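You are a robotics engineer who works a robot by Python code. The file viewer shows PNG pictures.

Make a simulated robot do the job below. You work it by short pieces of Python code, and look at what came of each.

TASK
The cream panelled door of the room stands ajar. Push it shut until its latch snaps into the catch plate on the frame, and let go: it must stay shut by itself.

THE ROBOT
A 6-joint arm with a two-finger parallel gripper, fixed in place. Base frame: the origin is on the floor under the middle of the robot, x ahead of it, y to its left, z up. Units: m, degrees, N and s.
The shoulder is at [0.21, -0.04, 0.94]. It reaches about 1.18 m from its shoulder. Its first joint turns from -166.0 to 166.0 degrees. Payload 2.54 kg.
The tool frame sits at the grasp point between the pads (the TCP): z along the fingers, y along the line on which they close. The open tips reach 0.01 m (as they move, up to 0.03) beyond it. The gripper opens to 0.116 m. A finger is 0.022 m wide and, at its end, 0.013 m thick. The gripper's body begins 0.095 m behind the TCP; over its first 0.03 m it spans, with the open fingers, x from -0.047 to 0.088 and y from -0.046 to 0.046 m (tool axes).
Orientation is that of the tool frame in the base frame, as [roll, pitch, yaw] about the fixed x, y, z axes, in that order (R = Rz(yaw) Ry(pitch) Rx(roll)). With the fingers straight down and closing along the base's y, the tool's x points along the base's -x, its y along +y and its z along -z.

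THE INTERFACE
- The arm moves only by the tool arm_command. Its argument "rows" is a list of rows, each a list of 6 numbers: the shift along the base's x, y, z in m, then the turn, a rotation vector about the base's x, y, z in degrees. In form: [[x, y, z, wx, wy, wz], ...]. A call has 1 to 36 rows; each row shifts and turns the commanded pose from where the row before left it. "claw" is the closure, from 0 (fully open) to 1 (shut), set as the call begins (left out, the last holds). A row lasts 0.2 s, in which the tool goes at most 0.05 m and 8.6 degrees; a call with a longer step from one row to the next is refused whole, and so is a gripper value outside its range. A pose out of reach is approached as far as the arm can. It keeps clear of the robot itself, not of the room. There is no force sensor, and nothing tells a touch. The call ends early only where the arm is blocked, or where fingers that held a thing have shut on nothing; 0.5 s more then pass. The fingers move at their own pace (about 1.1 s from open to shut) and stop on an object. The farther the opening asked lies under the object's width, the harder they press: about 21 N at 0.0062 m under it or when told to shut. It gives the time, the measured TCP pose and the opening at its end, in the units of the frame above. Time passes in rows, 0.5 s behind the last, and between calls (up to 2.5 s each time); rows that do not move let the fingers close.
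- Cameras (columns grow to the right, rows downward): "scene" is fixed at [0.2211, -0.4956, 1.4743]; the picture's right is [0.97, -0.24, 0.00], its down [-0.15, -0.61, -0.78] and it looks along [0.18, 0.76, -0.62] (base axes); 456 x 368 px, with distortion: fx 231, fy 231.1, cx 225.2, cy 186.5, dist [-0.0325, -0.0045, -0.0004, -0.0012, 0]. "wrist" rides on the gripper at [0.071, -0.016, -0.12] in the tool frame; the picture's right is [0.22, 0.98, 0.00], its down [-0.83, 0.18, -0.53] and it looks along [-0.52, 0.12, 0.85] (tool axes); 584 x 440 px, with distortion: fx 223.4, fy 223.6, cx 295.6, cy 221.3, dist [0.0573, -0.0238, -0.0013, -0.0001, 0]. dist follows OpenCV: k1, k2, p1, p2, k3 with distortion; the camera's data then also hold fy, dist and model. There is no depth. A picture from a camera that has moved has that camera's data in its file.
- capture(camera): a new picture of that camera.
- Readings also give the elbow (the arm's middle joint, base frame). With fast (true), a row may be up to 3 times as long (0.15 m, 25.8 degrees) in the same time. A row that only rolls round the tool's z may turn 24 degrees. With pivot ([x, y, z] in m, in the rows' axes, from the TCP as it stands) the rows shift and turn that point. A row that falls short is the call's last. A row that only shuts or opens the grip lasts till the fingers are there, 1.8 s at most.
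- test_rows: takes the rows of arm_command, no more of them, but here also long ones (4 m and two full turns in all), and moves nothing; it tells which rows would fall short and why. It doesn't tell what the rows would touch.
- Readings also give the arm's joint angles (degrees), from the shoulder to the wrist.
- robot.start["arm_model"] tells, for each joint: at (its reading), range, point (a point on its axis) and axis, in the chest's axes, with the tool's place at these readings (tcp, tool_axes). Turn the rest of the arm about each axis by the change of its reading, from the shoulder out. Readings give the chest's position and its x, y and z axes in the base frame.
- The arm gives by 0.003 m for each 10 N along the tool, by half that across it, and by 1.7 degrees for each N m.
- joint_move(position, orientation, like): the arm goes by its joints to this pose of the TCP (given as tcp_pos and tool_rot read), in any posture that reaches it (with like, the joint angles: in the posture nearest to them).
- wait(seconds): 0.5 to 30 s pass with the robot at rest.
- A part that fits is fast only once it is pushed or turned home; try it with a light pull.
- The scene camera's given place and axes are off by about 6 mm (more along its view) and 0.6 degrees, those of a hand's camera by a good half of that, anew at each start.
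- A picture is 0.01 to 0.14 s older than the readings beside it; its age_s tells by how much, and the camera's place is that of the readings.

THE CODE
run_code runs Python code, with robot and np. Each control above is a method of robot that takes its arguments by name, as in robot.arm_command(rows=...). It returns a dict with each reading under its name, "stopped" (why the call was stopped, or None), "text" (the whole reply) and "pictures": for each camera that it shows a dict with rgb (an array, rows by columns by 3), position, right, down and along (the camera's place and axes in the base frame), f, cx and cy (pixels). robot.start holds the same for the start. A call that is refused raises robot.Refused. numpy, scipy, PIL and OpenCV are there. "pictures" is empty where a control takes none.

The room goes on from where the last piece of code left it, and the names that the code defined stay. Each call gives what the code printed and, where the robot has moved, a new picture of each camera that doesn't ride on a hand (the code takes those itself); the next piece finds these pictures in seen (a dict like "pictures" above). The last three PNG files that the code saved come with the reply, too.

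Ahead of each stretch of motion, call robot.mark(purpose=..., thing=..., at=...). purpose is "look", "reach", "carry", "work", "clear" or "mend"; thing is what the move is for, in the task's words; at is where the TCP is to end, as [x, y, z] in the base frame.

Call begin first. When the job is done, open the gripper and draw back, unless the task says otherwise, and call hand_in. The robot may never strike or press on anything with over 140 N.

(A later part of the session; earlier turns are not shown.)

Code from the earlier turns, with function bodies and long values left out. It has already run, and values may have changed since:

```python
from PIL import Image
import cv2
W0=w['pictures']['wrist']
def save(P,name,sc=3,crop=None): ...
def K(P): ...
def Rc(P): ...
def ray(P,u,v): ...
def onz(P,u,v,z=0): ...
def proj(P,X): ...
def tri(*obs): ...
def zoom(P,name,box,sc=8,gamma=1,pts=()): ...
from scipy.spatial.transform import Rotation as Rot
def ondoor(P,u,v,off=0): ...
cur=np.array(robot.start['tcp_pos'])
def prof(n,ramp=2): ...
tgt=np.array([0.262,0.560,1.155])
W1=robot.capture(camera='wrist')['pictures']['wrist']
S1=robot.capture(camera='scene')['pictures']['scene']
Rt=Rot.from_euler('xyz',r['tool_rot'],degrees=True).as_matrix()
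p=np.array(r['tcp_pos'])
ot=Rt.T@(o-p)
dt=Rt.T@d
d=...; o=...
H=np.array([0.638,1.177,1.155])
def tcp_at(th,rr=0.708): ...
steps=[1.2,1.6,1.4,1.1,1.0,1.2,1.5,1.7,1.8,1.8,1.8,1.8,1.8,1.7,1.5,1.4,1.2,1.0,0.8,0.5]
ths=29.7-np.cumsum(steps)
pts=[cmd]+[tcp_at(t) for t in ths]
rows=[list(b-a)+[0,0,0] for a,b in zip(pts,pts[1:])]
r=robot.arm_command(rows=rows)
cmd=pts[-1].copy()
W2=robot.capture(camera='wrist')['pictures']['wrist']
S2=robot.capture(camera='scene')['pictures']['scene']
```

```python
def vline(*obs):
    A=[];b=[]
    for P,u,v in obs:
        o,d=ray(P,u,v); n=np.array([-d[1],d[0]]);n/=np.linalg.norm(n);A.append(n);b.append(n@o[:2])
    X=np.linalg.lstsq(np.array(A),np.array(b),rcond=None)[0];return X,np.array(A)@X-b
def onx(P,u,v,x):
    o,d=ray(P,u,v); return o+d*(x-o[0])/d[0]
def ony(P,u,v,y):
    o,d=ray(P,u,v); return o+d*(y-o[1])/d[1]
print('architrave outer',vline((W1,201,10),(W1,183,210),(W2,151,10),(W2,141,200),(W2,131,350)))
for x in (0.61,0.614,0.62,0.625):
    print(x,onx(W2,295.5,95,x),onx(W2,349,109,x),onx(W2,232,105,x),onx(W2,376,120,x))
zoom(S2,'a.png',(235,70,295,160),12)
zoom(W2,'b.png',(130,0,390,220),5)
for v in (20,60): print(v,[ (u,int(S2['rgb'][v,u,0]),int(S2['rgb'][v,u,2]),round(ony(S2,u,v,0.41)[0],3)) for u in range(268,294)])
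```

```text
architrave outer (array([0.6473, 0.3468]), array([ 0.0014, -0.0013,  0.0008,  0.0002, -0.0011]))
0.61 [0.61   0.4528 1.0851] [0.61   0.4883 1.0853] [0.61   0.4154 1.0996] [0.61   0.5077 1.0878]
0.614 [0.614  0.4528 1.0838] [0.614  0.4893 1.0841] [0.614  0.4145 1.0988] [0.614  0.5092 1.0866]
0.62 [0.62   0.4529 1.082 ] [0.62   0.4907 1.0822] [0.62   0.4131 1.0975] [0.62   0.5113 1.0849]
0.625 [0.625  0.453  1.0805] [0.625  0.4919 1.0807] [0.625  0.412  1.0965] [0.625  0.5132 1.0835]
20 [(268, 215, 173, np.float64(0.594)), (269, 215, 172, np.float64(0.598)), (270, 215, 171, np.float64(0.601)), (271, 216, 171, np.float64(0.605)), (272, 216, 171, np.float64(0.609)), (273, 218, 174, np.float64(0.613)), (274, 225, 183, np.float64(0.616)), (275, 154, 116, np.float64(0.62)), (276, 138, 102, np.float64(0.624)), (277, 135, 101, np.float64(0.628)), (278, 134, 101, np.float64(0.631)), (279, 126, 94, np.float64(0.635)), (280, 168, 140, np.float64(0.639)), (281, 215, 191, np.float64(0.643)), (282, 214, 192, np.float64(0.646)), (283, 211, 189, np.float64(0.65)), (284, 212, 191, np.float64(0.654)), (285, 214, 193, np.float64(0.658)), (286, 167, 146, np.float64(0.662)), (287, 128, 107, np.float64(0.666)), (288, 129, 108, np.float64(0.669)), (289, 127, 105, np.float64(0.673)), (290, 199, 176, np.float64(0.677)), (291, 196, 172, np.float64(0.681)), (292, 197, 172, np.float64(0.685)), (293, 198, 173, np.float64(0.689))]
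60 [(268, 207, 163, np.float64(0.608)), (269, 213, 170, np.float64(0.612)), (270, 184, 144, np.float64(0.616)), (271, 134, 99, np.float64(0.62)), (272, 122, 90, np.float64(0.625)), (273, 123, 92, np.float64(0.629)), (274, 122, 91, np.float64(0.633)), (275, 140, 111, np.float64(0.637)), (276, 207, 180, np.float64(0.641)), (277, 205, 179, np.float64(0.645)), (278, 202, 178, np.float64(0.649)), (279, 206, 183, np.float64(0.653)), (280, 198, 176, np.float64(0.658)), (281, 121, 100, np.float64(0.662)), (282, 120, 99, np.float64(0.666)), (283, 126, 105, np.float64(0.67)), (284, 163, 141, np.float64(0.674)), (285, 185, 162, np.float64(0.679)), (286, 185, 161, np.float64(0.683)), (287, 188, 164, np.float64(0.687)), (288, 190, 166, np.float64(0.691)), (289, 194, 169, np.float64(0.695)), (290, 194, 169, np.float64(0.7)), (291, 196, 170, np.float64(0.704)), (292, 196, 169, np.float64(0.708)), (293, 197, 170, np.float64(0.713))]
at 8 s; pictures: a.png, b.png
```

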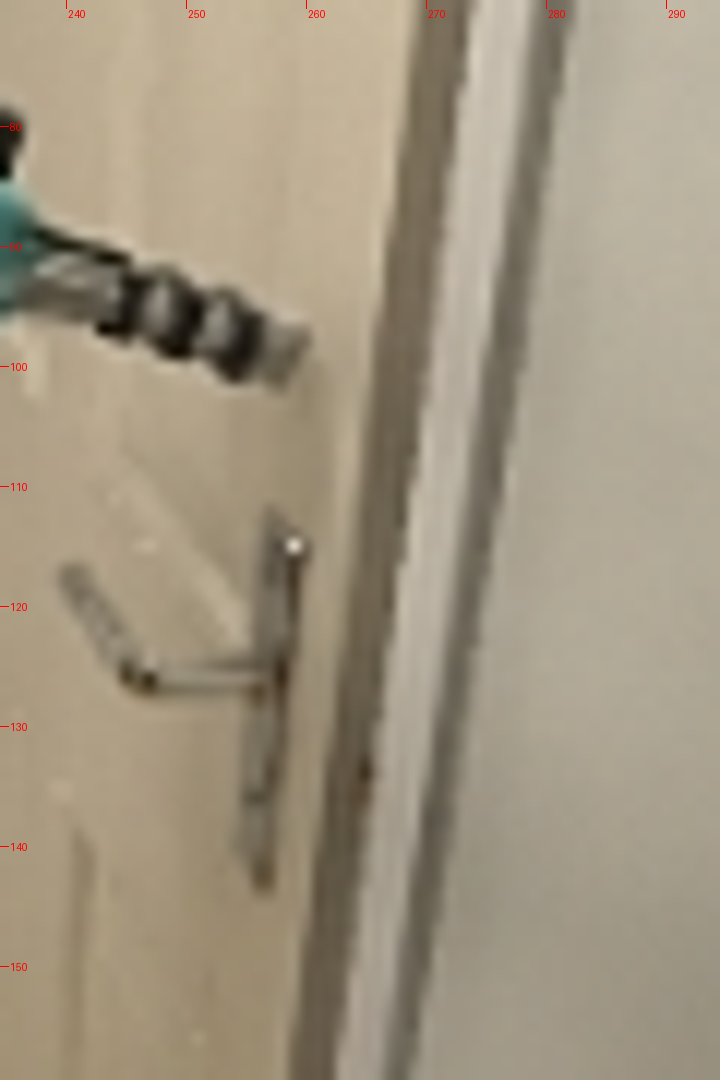

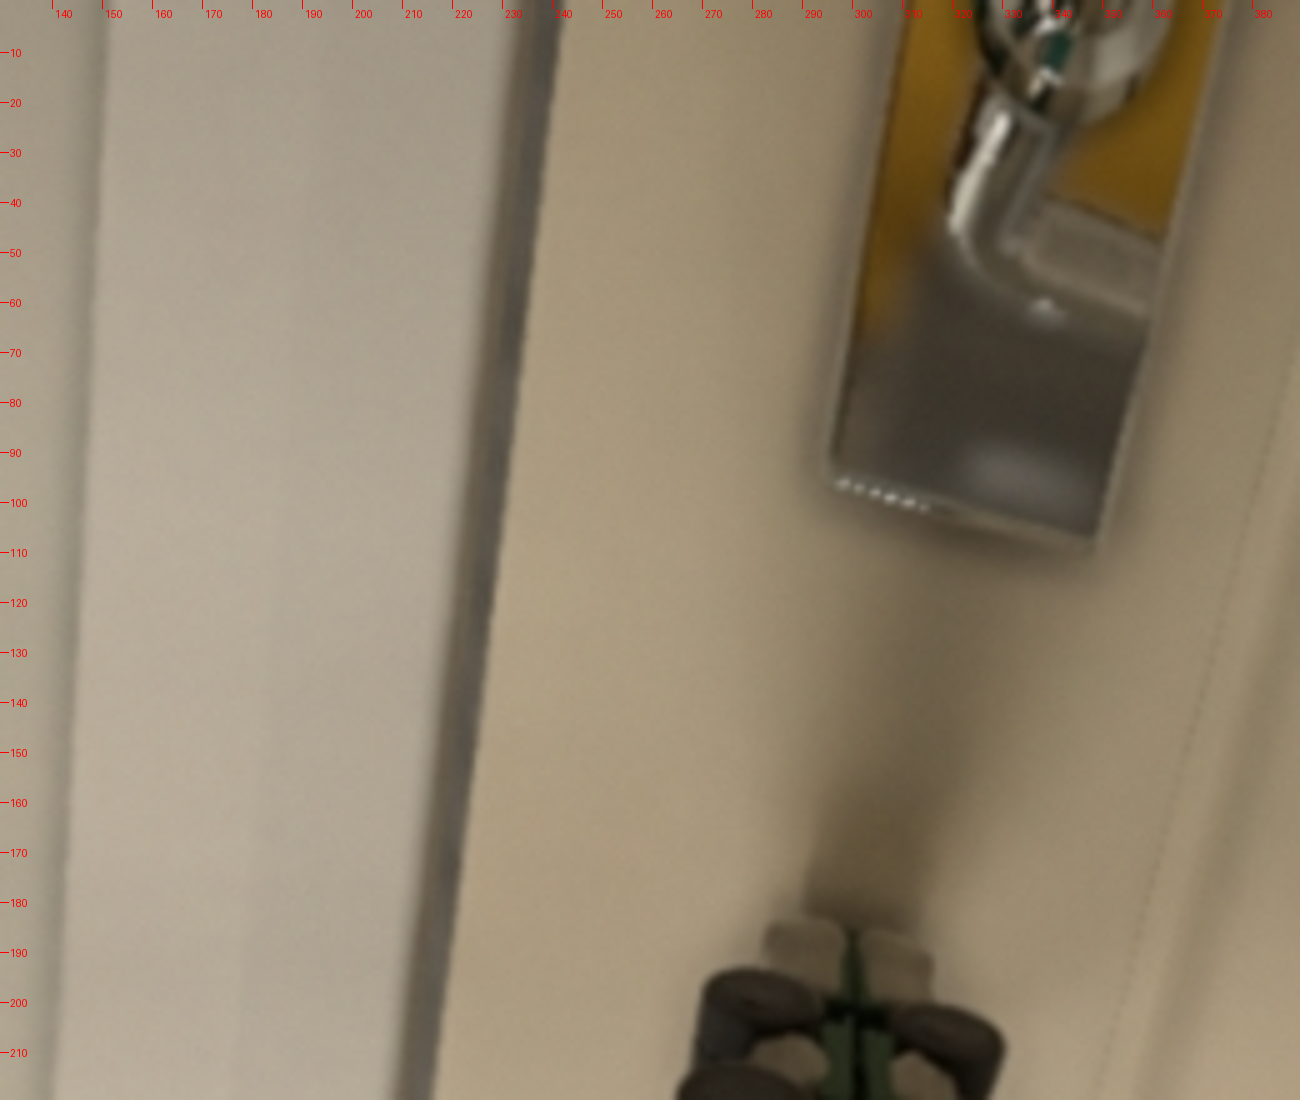

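```python
rows=[[dx,0,0,0,0,0] for dx in (0.006,0.008,0.008,0.007,0.006,0.004)]
cmd=cmd+np.sum(rows,0)[:3]
robot.mark(purpose='work',thing='cream panelled door',at=cmd.tolist())
r=robot.arm_command(rows=rows); print(r['text'],cmd)
W3=robot.capture(camera='wrist')['pictures']['wrist']; S3=robot.capture(camera='scene')['pictures']['scene']
save(W3,'w3.png',2); zoom(S3,'a.png',(235,70,295,160),12)
```

```text
time_s: 9.3
tcp_pos: [0.6229, 0.4686, 1.1571]
tool_rot: [-179.9, 69.7, -179.9]
opening: 0.0001
joint angles: [-70.2, 9.0, 0.0, 110.3, -68.6, 71.4, 82.9]
elbow: [0.2333, 0.0255, 1.3806]
joints allow a turn about the tool's z of: [90.0, -250.0]
chest position: [0.21, 0.0005, 0.9398]
chest axes: [[1.0, 0.0, 0.0002], [0.0, 1.0, -0.0009], [-0.0002, 0.0009, 1.0]] [0.63   0.4694 1.155 ]
at 9 s; pictures: scene, w3.png, a.png
```

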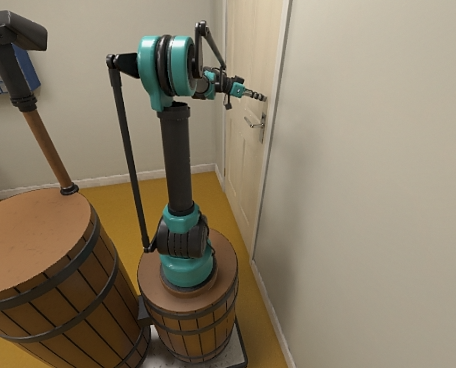

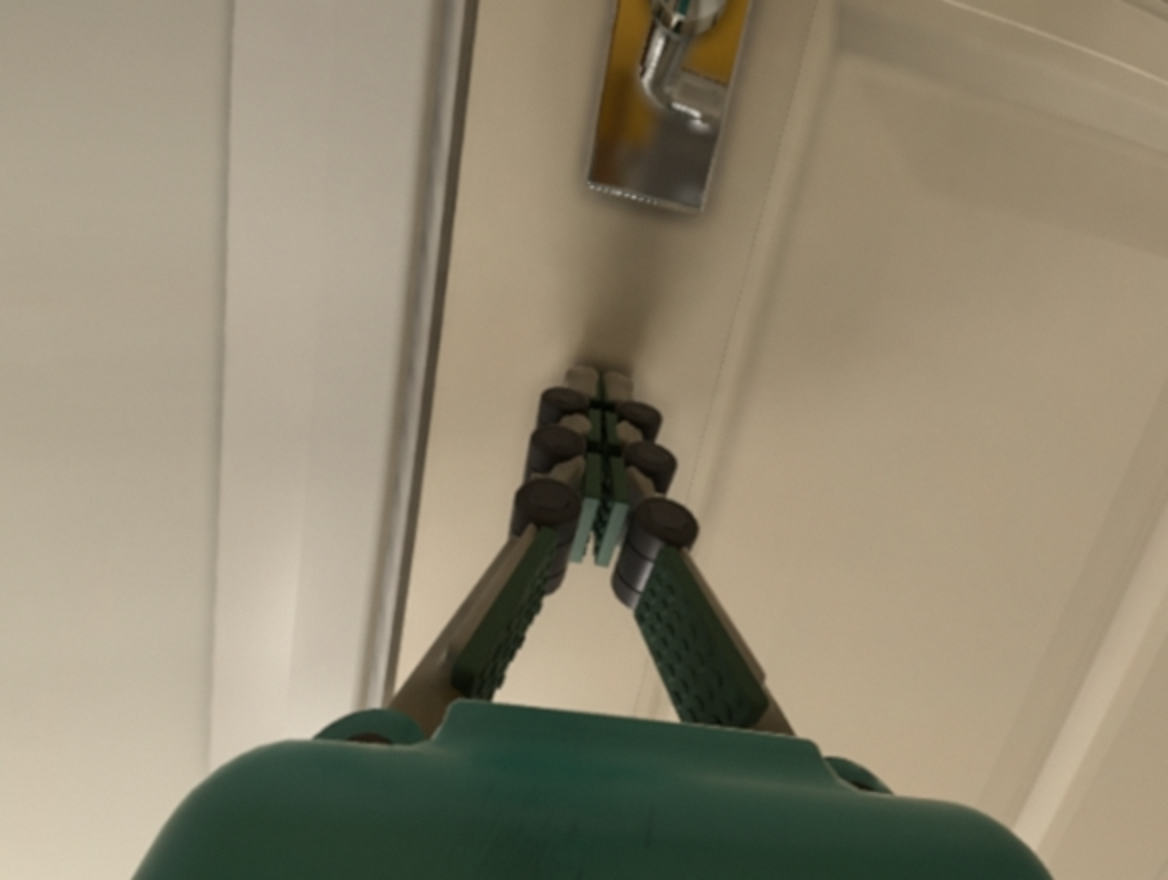

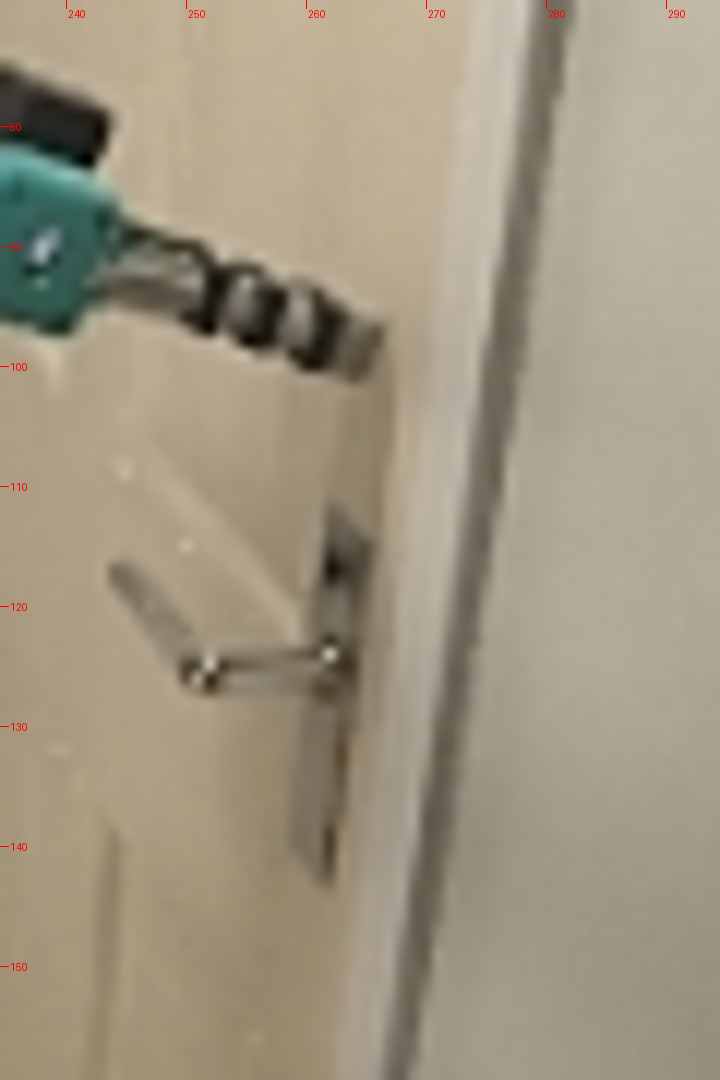

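```python
from scipy.ndimage import map_coordinates
import matplotlib; matplotlib.use('Agg')
```

```text
Traceback (most recent call last):
  File "code10", line 3, in <module>
    import matplotlib; matplotlib.use('Agg')
    ^^^^^^^^^^^^^^^^^
ModuleNotFoundError: No module named 'matplotlib'
at 9 s; pictures: none, as the robot has not moved
```

```python
from scipy.ndimage import map_coordinates
def tanprof(P,ts,els=np.linspace(-0.35,0.3,120)):
    T,El=np.meshgrid(ts,els)
    X=P['position']+np.stack([np.ones(T.size),T.ravel(),El.ravel()],1)
    uv=proj(P,X); a=np.asarray(P['rgb']).astype(float)
    return np.stack([map_coordinates(a[...,c],[uv[:,1],uv[:,0]],order=1).reshape(T.shape) for c in range(3)],-1)
ts=np.arange(-0.75,0.45,0.001)
ims=[tanprof(P,ts) for P in (W2,W3)]
Image.fromarray(np.vstack([np.vstack([i,np.repeat(i.mean(0)[None],80,0)]) for i in ims]).astype(np.uint8)).save('a.png')
from scipy.signal import find_peaks
def edges(P,ts,thr=0.15,**k):
    g=tanprof(P,ts,**k).mean((0,2)); dg=np.gradient(g)
    return [(round(float(ts[i]),3),round(float(dg[i]),2)) for i in find_peaks(abs(dg),height=thr,prominence=thr*.7)[0]]
for P in (W2,W3): print(P['position'],edges(P,ts))
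zoom(W3,'b.png',(190,40,260,160),10)
```

```text
[0.4537 0.4508 1.1327] [(-0.554, -1.05), (-0.538, 3.46), (-0.399, -0.29), (-0.265, -4.5), (-0.233, 7.68), (-0.221, -0.16), (-0.017, -2.51), (0.008, -0.76), (0.029, -0.68), (0.055, -0.51), (0.105, -0.63), (0.122, 0.25), (0.147, 0.3), (0.171, 0.6), (0.217, 0.23), (0.237, 0.54), (0.264, 1.27), (0.323, 1.43), (0.355, -0.52), (0.364, 0.81), (0.393, -0.81), (0.437, 0.49)]
[0.4854 0.4538 1.1342] [(-0.665, -1.02), (-0.651, 3.09), (-0.482, -0.21), (-0.32, -2.81), (-0.286, 2.33), (-0.266, -7.01), (-0.242, 8.6), (-0.224, 0.17), (-0.017, -2.5), (0.001, -0.7), (0.017, -0.53), (0.03, -0.65), (0.046, -0.26), (0.073, -0.22), (0.089, -0.31), (0.105, -0.75), (0.124, 0.16), (0.187, 0.66), (0.216, 0.33), (0.242, 0.37), (0.265, 1.17), (0.323, 1.39), (0.365, -0.53), (0.374, 0.85), (0.404, -0.63)]
at 9 s; pictures: a.png, b.png
```

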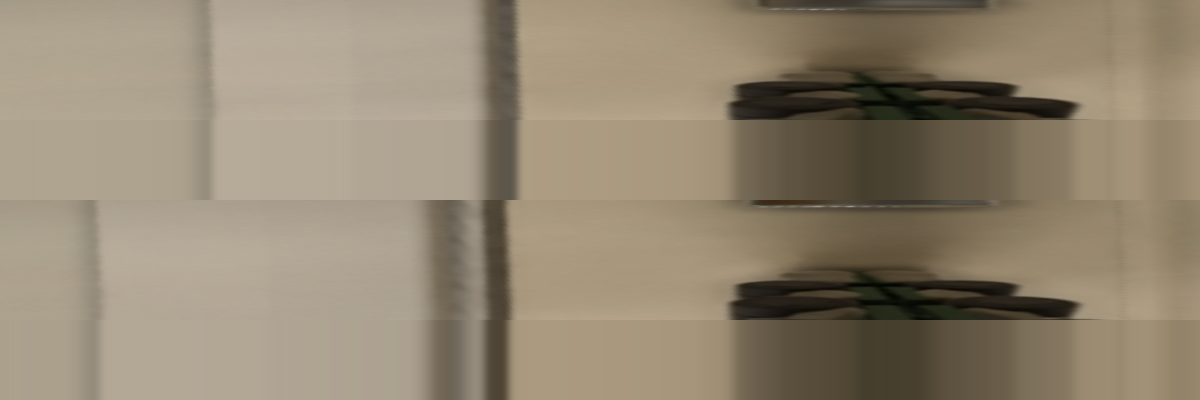

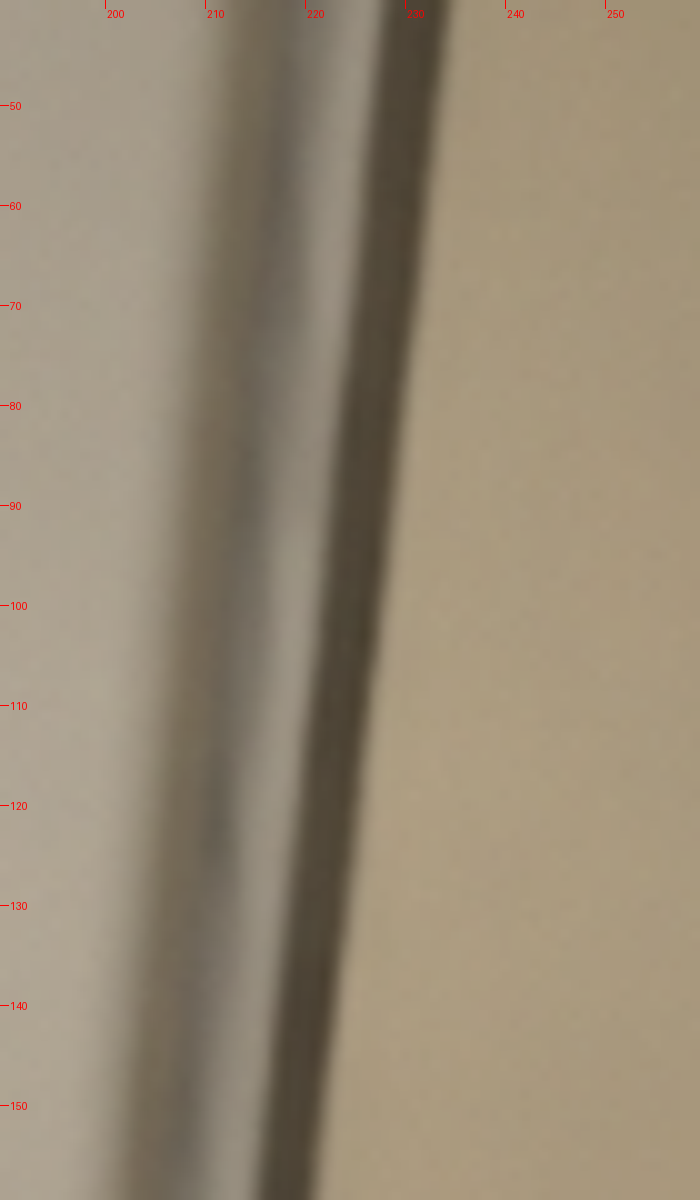

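```python
rows=[[dx,0,0,0,0,0] for dx in (0.004,0.004)]
cmd=cmd+np.sum(rows,0)[:3]
robot.mark(purpose='work',thing='cream panelled door',at=cmd.tolist())
r=robot.arm_command(rows=rows); print(r['text'],cmd)
W4=robot.capture(camera='wrist')['pictures']['wrist']; S4=robot.capture(camera='scene')['pictures']['scene']
save(W4,'w4.png',2); zoom(S4,'a.png',(235,70,295,160),12)
for P in (W3,W4): print(P['position'],edges(P,ts))
ims=[tanprof(P,ts) for P in (W3,W4)]
Image.fromarray(np.vstack([np.vstack([i,np.repeat(i.mean(0)[None],80,0)]) for i in ims]).astype(np.uint8)).save('b.png')
```

```text
time_s: 9.9
tcp_pos: [0.623, 0.4686, 1.1572]
tool_rot: [-179.9, 69.6, -179.7]
opening: 0.0001
joint angles: [-70.0, 8.9, 0.0, 110.2, -68.3, 71.2, 82.7]
elbow: [0.2321, 0.0249, 1.3799]
joints allow a turn about the tool's z of: [90.0, -250.0]
chest position: [0.2093, 0.0012, 0.9391]
chest axes: [[1.0, 0.0003, 0.001], [-0.0003, 1.0, -0.0009], [-0.001, 0.0009, 1.0]] [0.638  0.4694 1.155 ]
[0.4854 0.4538 1.1342] [(-0.665, -1.02), (-0.651, 3.09), (-0.482, -0.21), (-0.32, -2.81), (-0.286, 2.33), (-0.266, -7.01), (-0.242, 8.6), (-0.224, 0.17), (-0.017, -2.5), (0.001, -0.7), (0.017, -0.53), (0.03, -0.65), (0.046, -0.26), (0.073, -0.22), (0.089, -0.31), (0.105, -0.75), (0.124, 0.16), (0.187, 0.66), (0.216, 0.33), (0.242, 0.37), (0.265, 1.17), (0.323, 1.39), (0.365, -0.53), (0.374, 0.85), (0.404, -0.63)]
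[0.4864 0.4525 1.1333] [(-0.668, -1.03), (-0.654, 3.23), (-0.485, -0.25), (-0.321, -2.86), (-0.286, 2.38), (-0.267, -7.33), (-0.244, 9.02), (-0.018, -2.61), (0.004, -0.64), (0.028, -0.71), (0.046, -0.28), (0.104, -0.78), (0.18, 0.63), (0.214, 0.33), (0.24, 0.42), (0.264, 1.23), (0.322, 1.42), (0.364, -0.53), (0.373, 0.87), (0.403, -0.68)]
at 10 s; pictures: scene, w4.png, a.png, b.png
```

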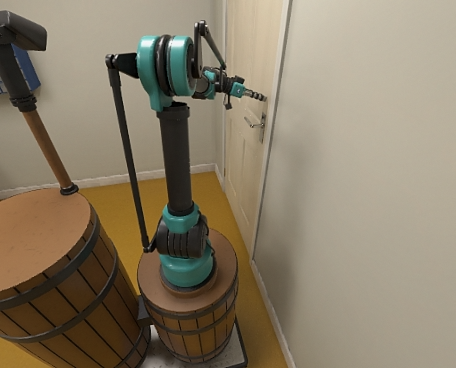

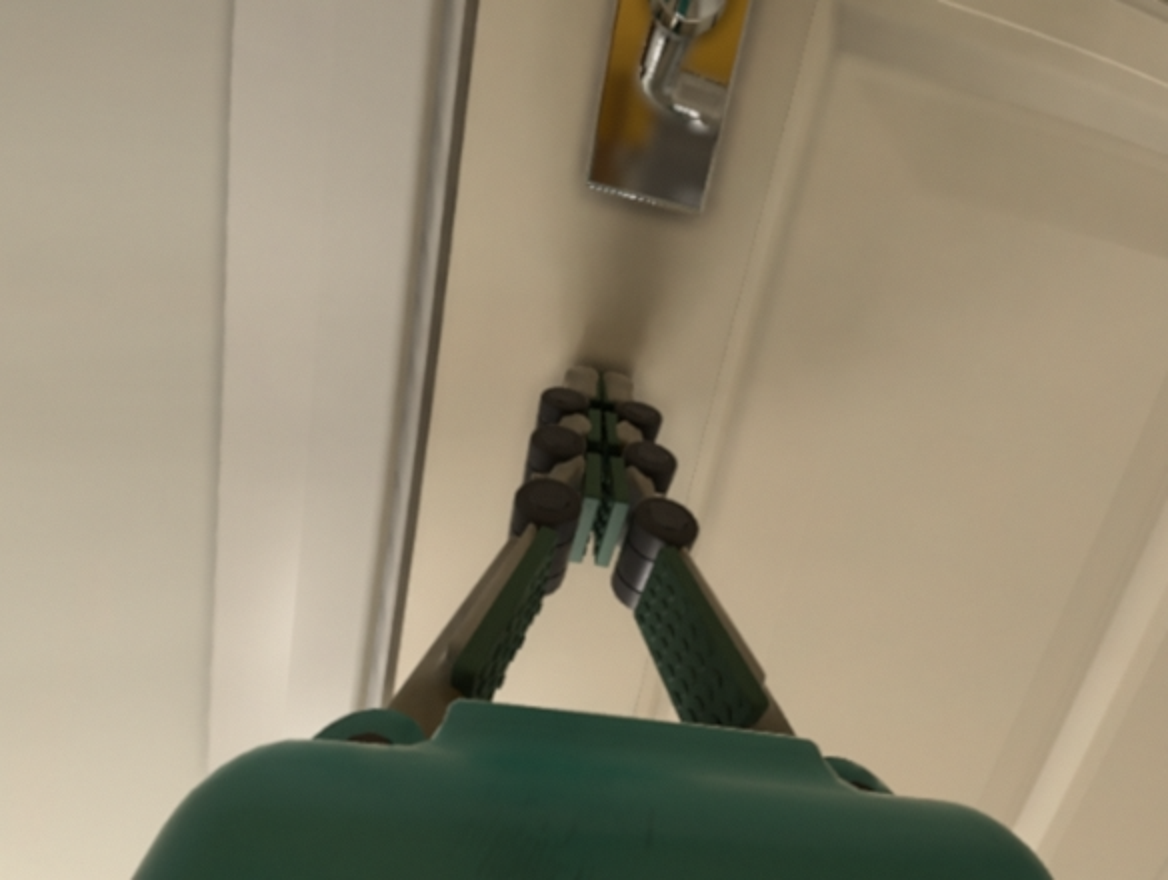

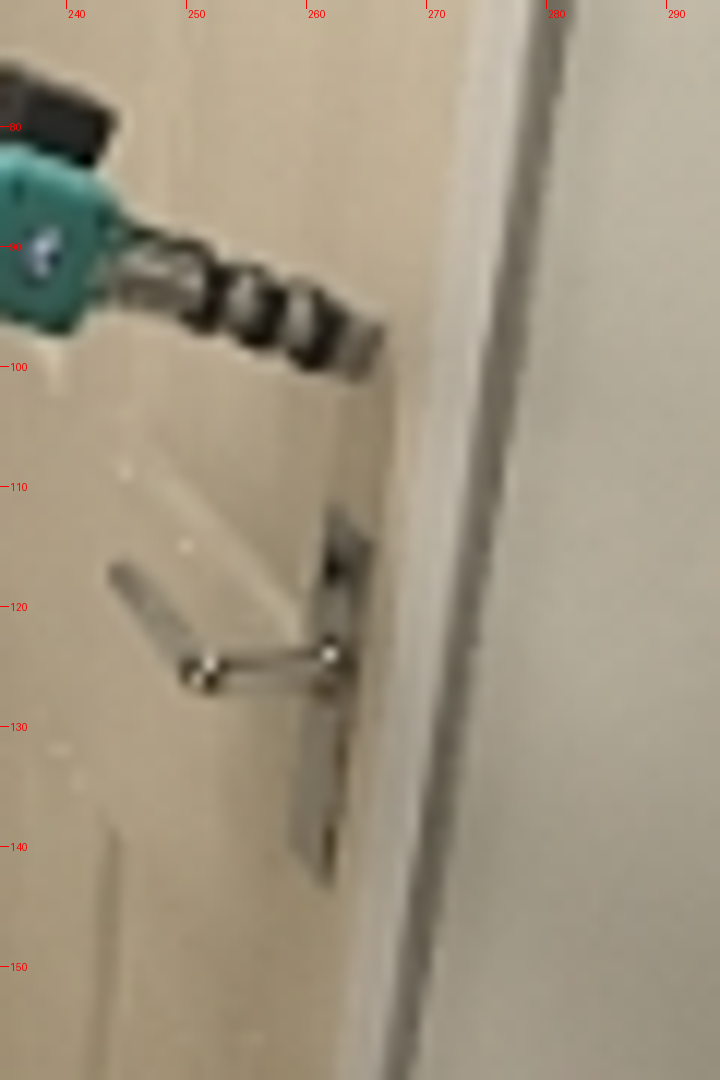

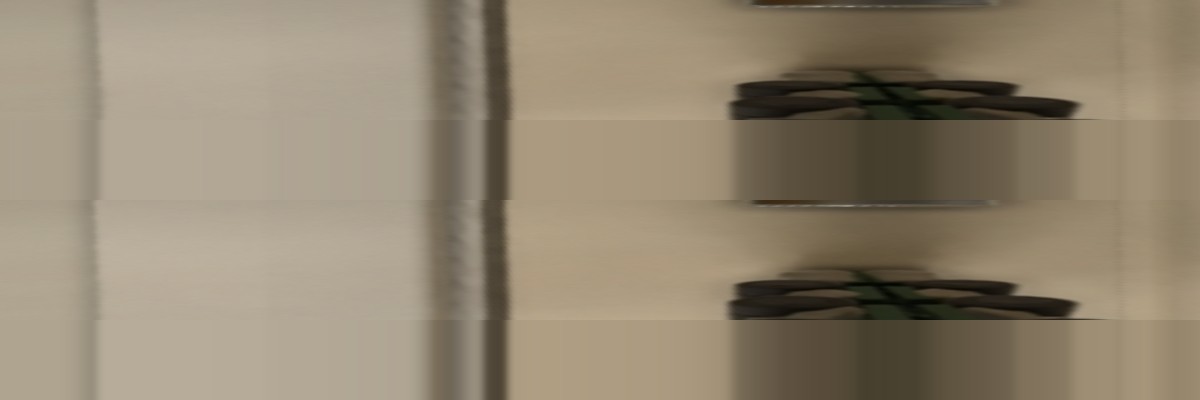

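```python
tgt=np.array([0.485,0.430,1.155])
dx=np.array([0.022,0.03,0.034,0.032,0.023,0.012]); dx=dx/dx.sum()*(tgt-cmd)[0]
dy=np.array([0,0.5,1,1,0.75,0.4]); dy=dy/dy.sum()*(tgt-cmd)[1]
rows=[[a,b,0,0,0,0] for a,b in zip(dx,dy)]
robot.mark(purpose='clear',thing='cream panelled door',at=tgt.tolist())
r=robot.arm_command(rows=rows,claw=0.0); print(r['text']); cmd=tgt.copy()
W5=robot.capture(camera='wrist')['pictures']['wrist']; S5=robot.capture(camera='scene')['pictures']['scene']
save(W5,'w5.png',2); zoom(S5,'a.png',(235,70,295,160),12)
u,v=proj(W5,np.array([0.655,0.413,1.0]))[0]; print(u,v,W5['position'])
zoom(W5,'b.png',(int(u)-40,max(0,int(v)-45),int(u)+40,int(v)+45),11,0.8)
```

```text
time_s: 11.7
tcp_pos: [0.485, 0.4295, 1.1585]
tool_rot: [179.6, 69.8, 179.6]
opening: 0.1158
joint angles: [-84.5, 0.1, 0.0, 111.0, -69.7, 84.8, 88.3]
elbow: [0.2101, -0.0382, 1.3853]
joints allow a turn about the tool's z of: [80.0, -260.0]
chest position: [0.2106, 0.0011, 0.9402]
chest axes: [[1.0, 0.0, -0.0005], [0.0, 1.0, -0.0007], [0.0005, 0.0007, 1.0]]
300.65181628676953 58.51468402791156 [0.3473 0.4109 1.1336]
at 12 s; pictures: scene, w5.png, a.png, b.png
```

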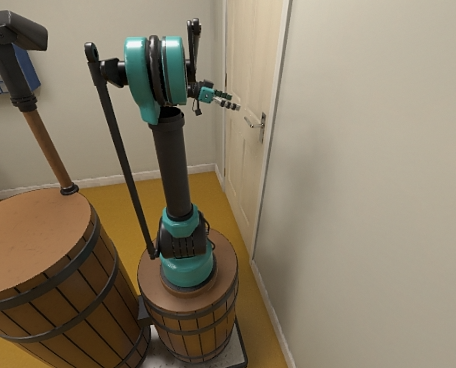

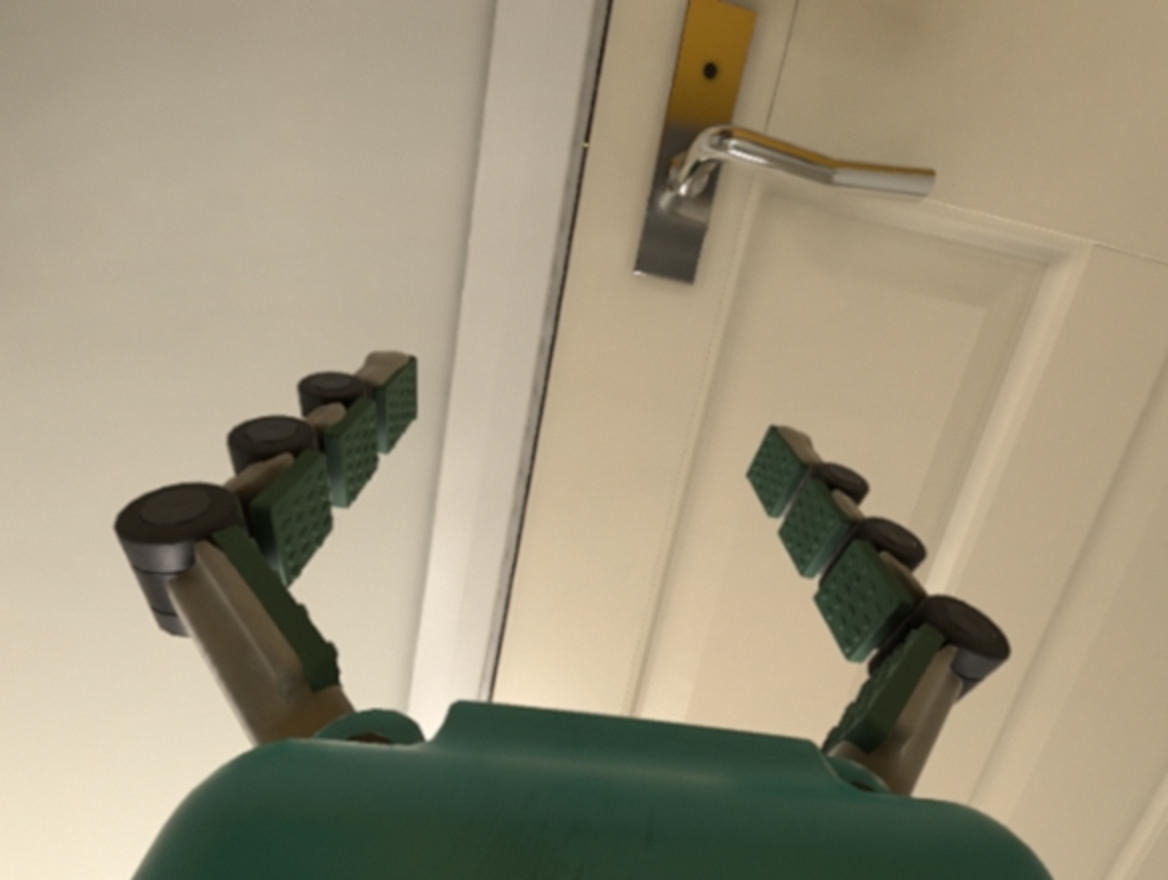

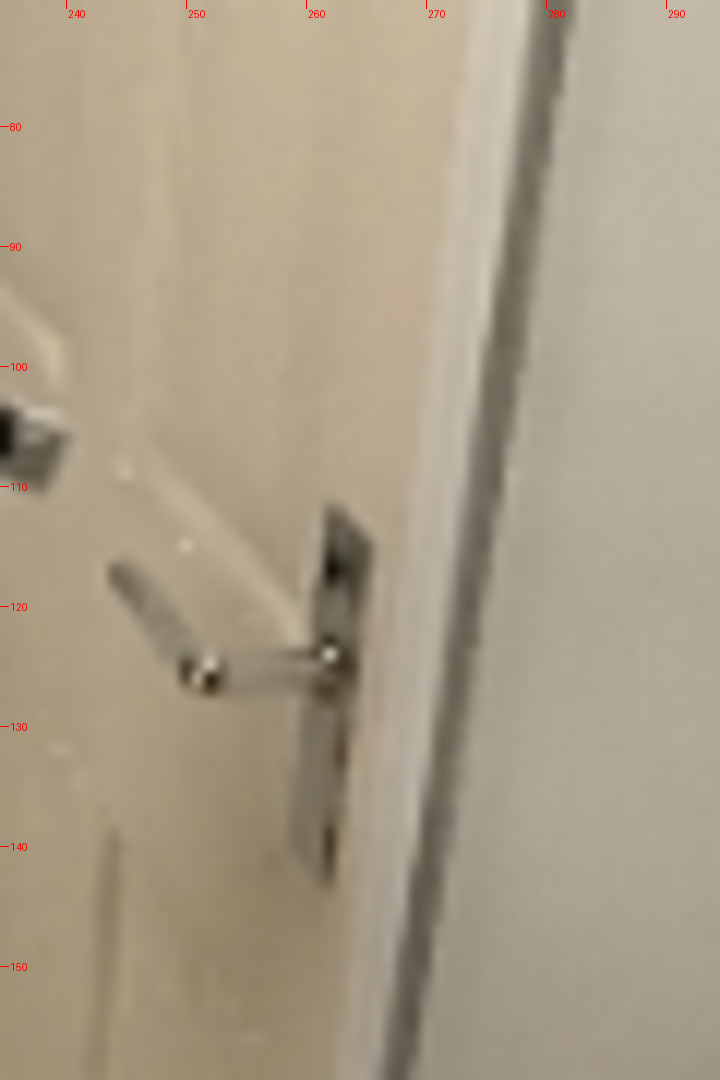

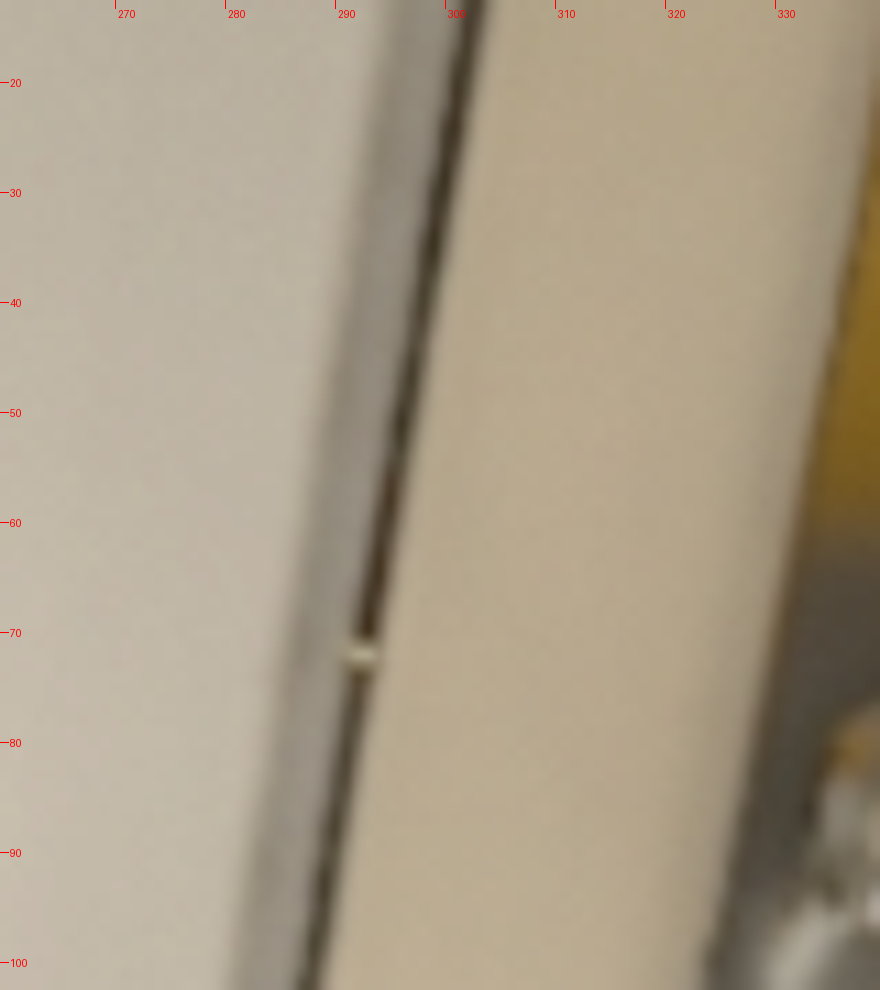

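```python
robot.wait(seconds=1.0)
W6=robot.capture(camera='wrist')['pictures']['wrist']; S6=robot.capture(camera='scene')['pictures']['scene']
t2=np.arange(-0.3,0.1,0.0005)
print(W6['position'],edges(W6,t2,0.4))
g=tanprof(W6,t2).mean((0,2)); i=np.argmin(g); print(np.c_[t2[i-24:i+25:3],g[i-24:i+25:3]])
def gray(P): return cv2.cvtColor(np.asarray(P['rgb']).astype(np.uint8),cv2.COLOR_RGB2GRAY).astype(np.float32)
for n,P in (('S3',S3),('S5',S5),('S6',S6)):
    M=np.array([[1,0,241],[0,1,113]],np.float32)
    cc,M=cv2.findTransformECC(gray(S4)[113:131,241:256],gray(P),M,cv2.MOTION_TRANSLATION,(3,100,1e-6),None,1)
    print(n,cc,M[:,2]-[241,113])
save(S6,'s6.png',3)
```

```text
[0.3477 0.4108 1.1333] [(-0.28, 0.86), (-0.226, -0.59), (-0.211, 2.0), (-0.041, -1.94), (-0.016, -4.35), (-0.007, 5.78)]
[[ -0.024  127.5138]
 [ -0.0225 125.5032]
 [ -0.021  121.1929]
 [ -0.0195 114.0987]
 [ -0.018  103.9531]
 [ -0.0165  91.4475]
 [ -0.015   78.7242]
 [ -0.0135  69.294 ]
 [ -0.012   66.2606]
 [ -0.0105  71.1627]
 [ -0.009   82.9404]
 [ -0.0075  99.1333]
 [ -0.006  116.3367]
 [ -0.0045 131.5602]
 [ -0.003  143.2155]
 [ -0.0015 151.0607]
 [  0.     155.6446]]
S3 0.9981443157730341 [-0.0131  0.0119]
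S5 0.9232619546415675 [-0.1517  0.179 ]
S6 0.9190561210024665 [-0.1582  0.1601]
at 13 s; pictures: scene, s6.png
```

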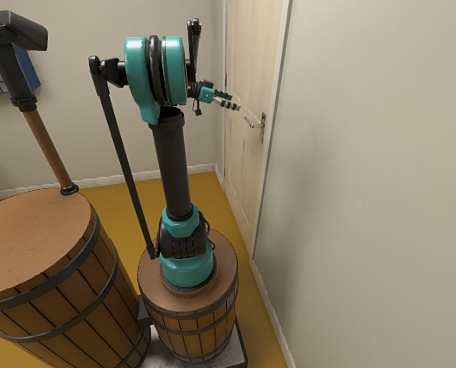

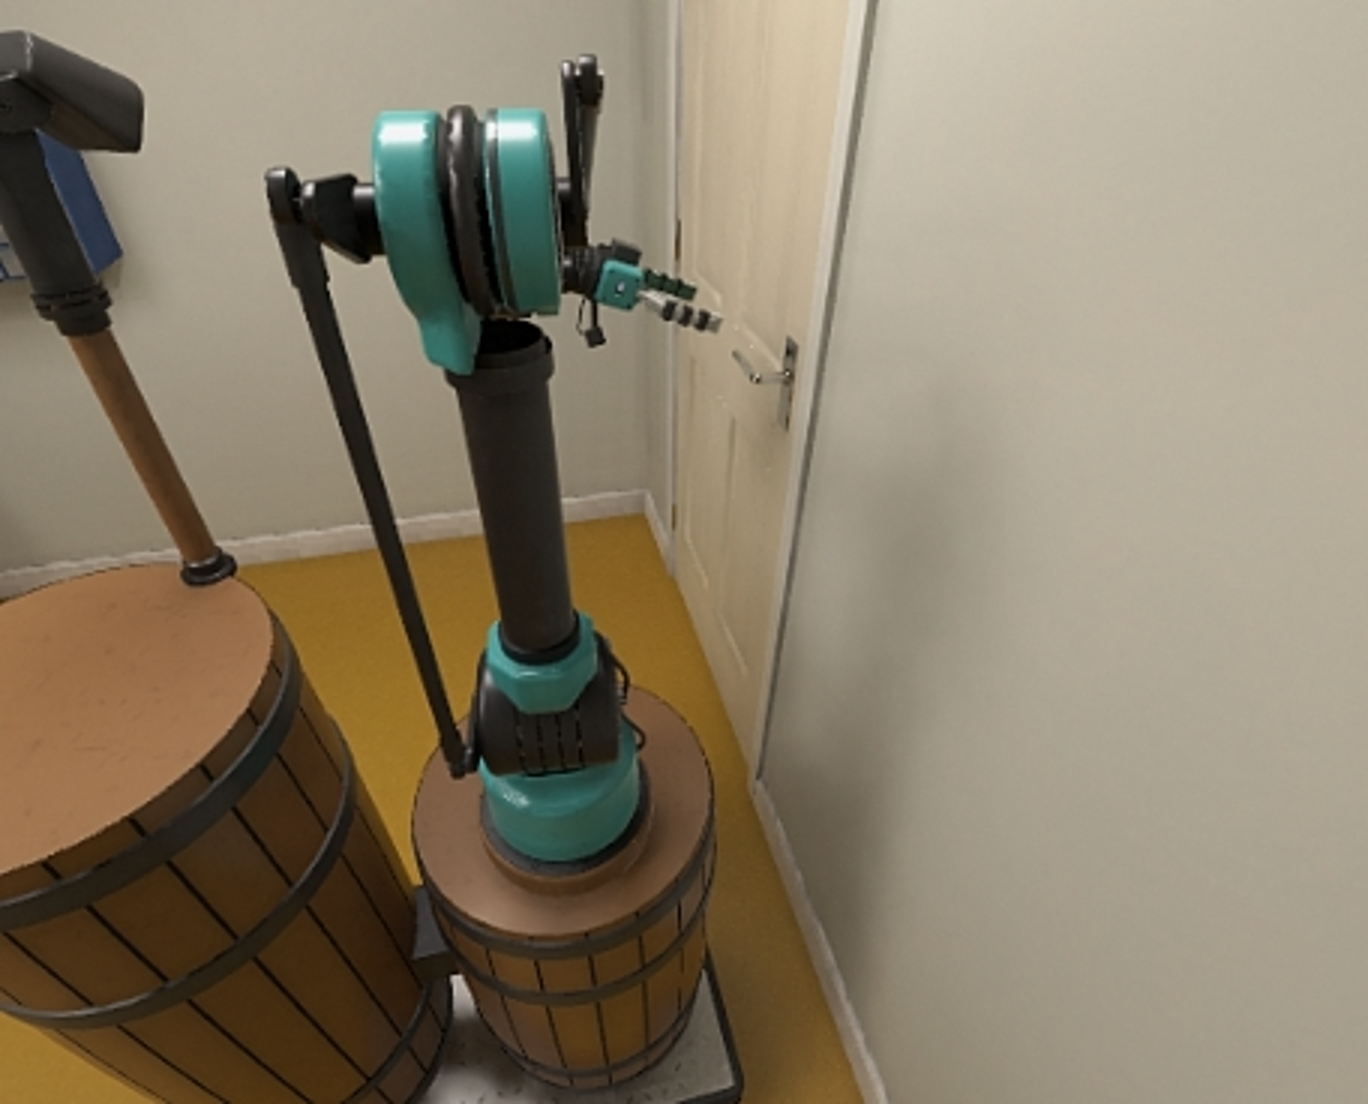

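Request:
hand_in()

```text
Handed in.
```

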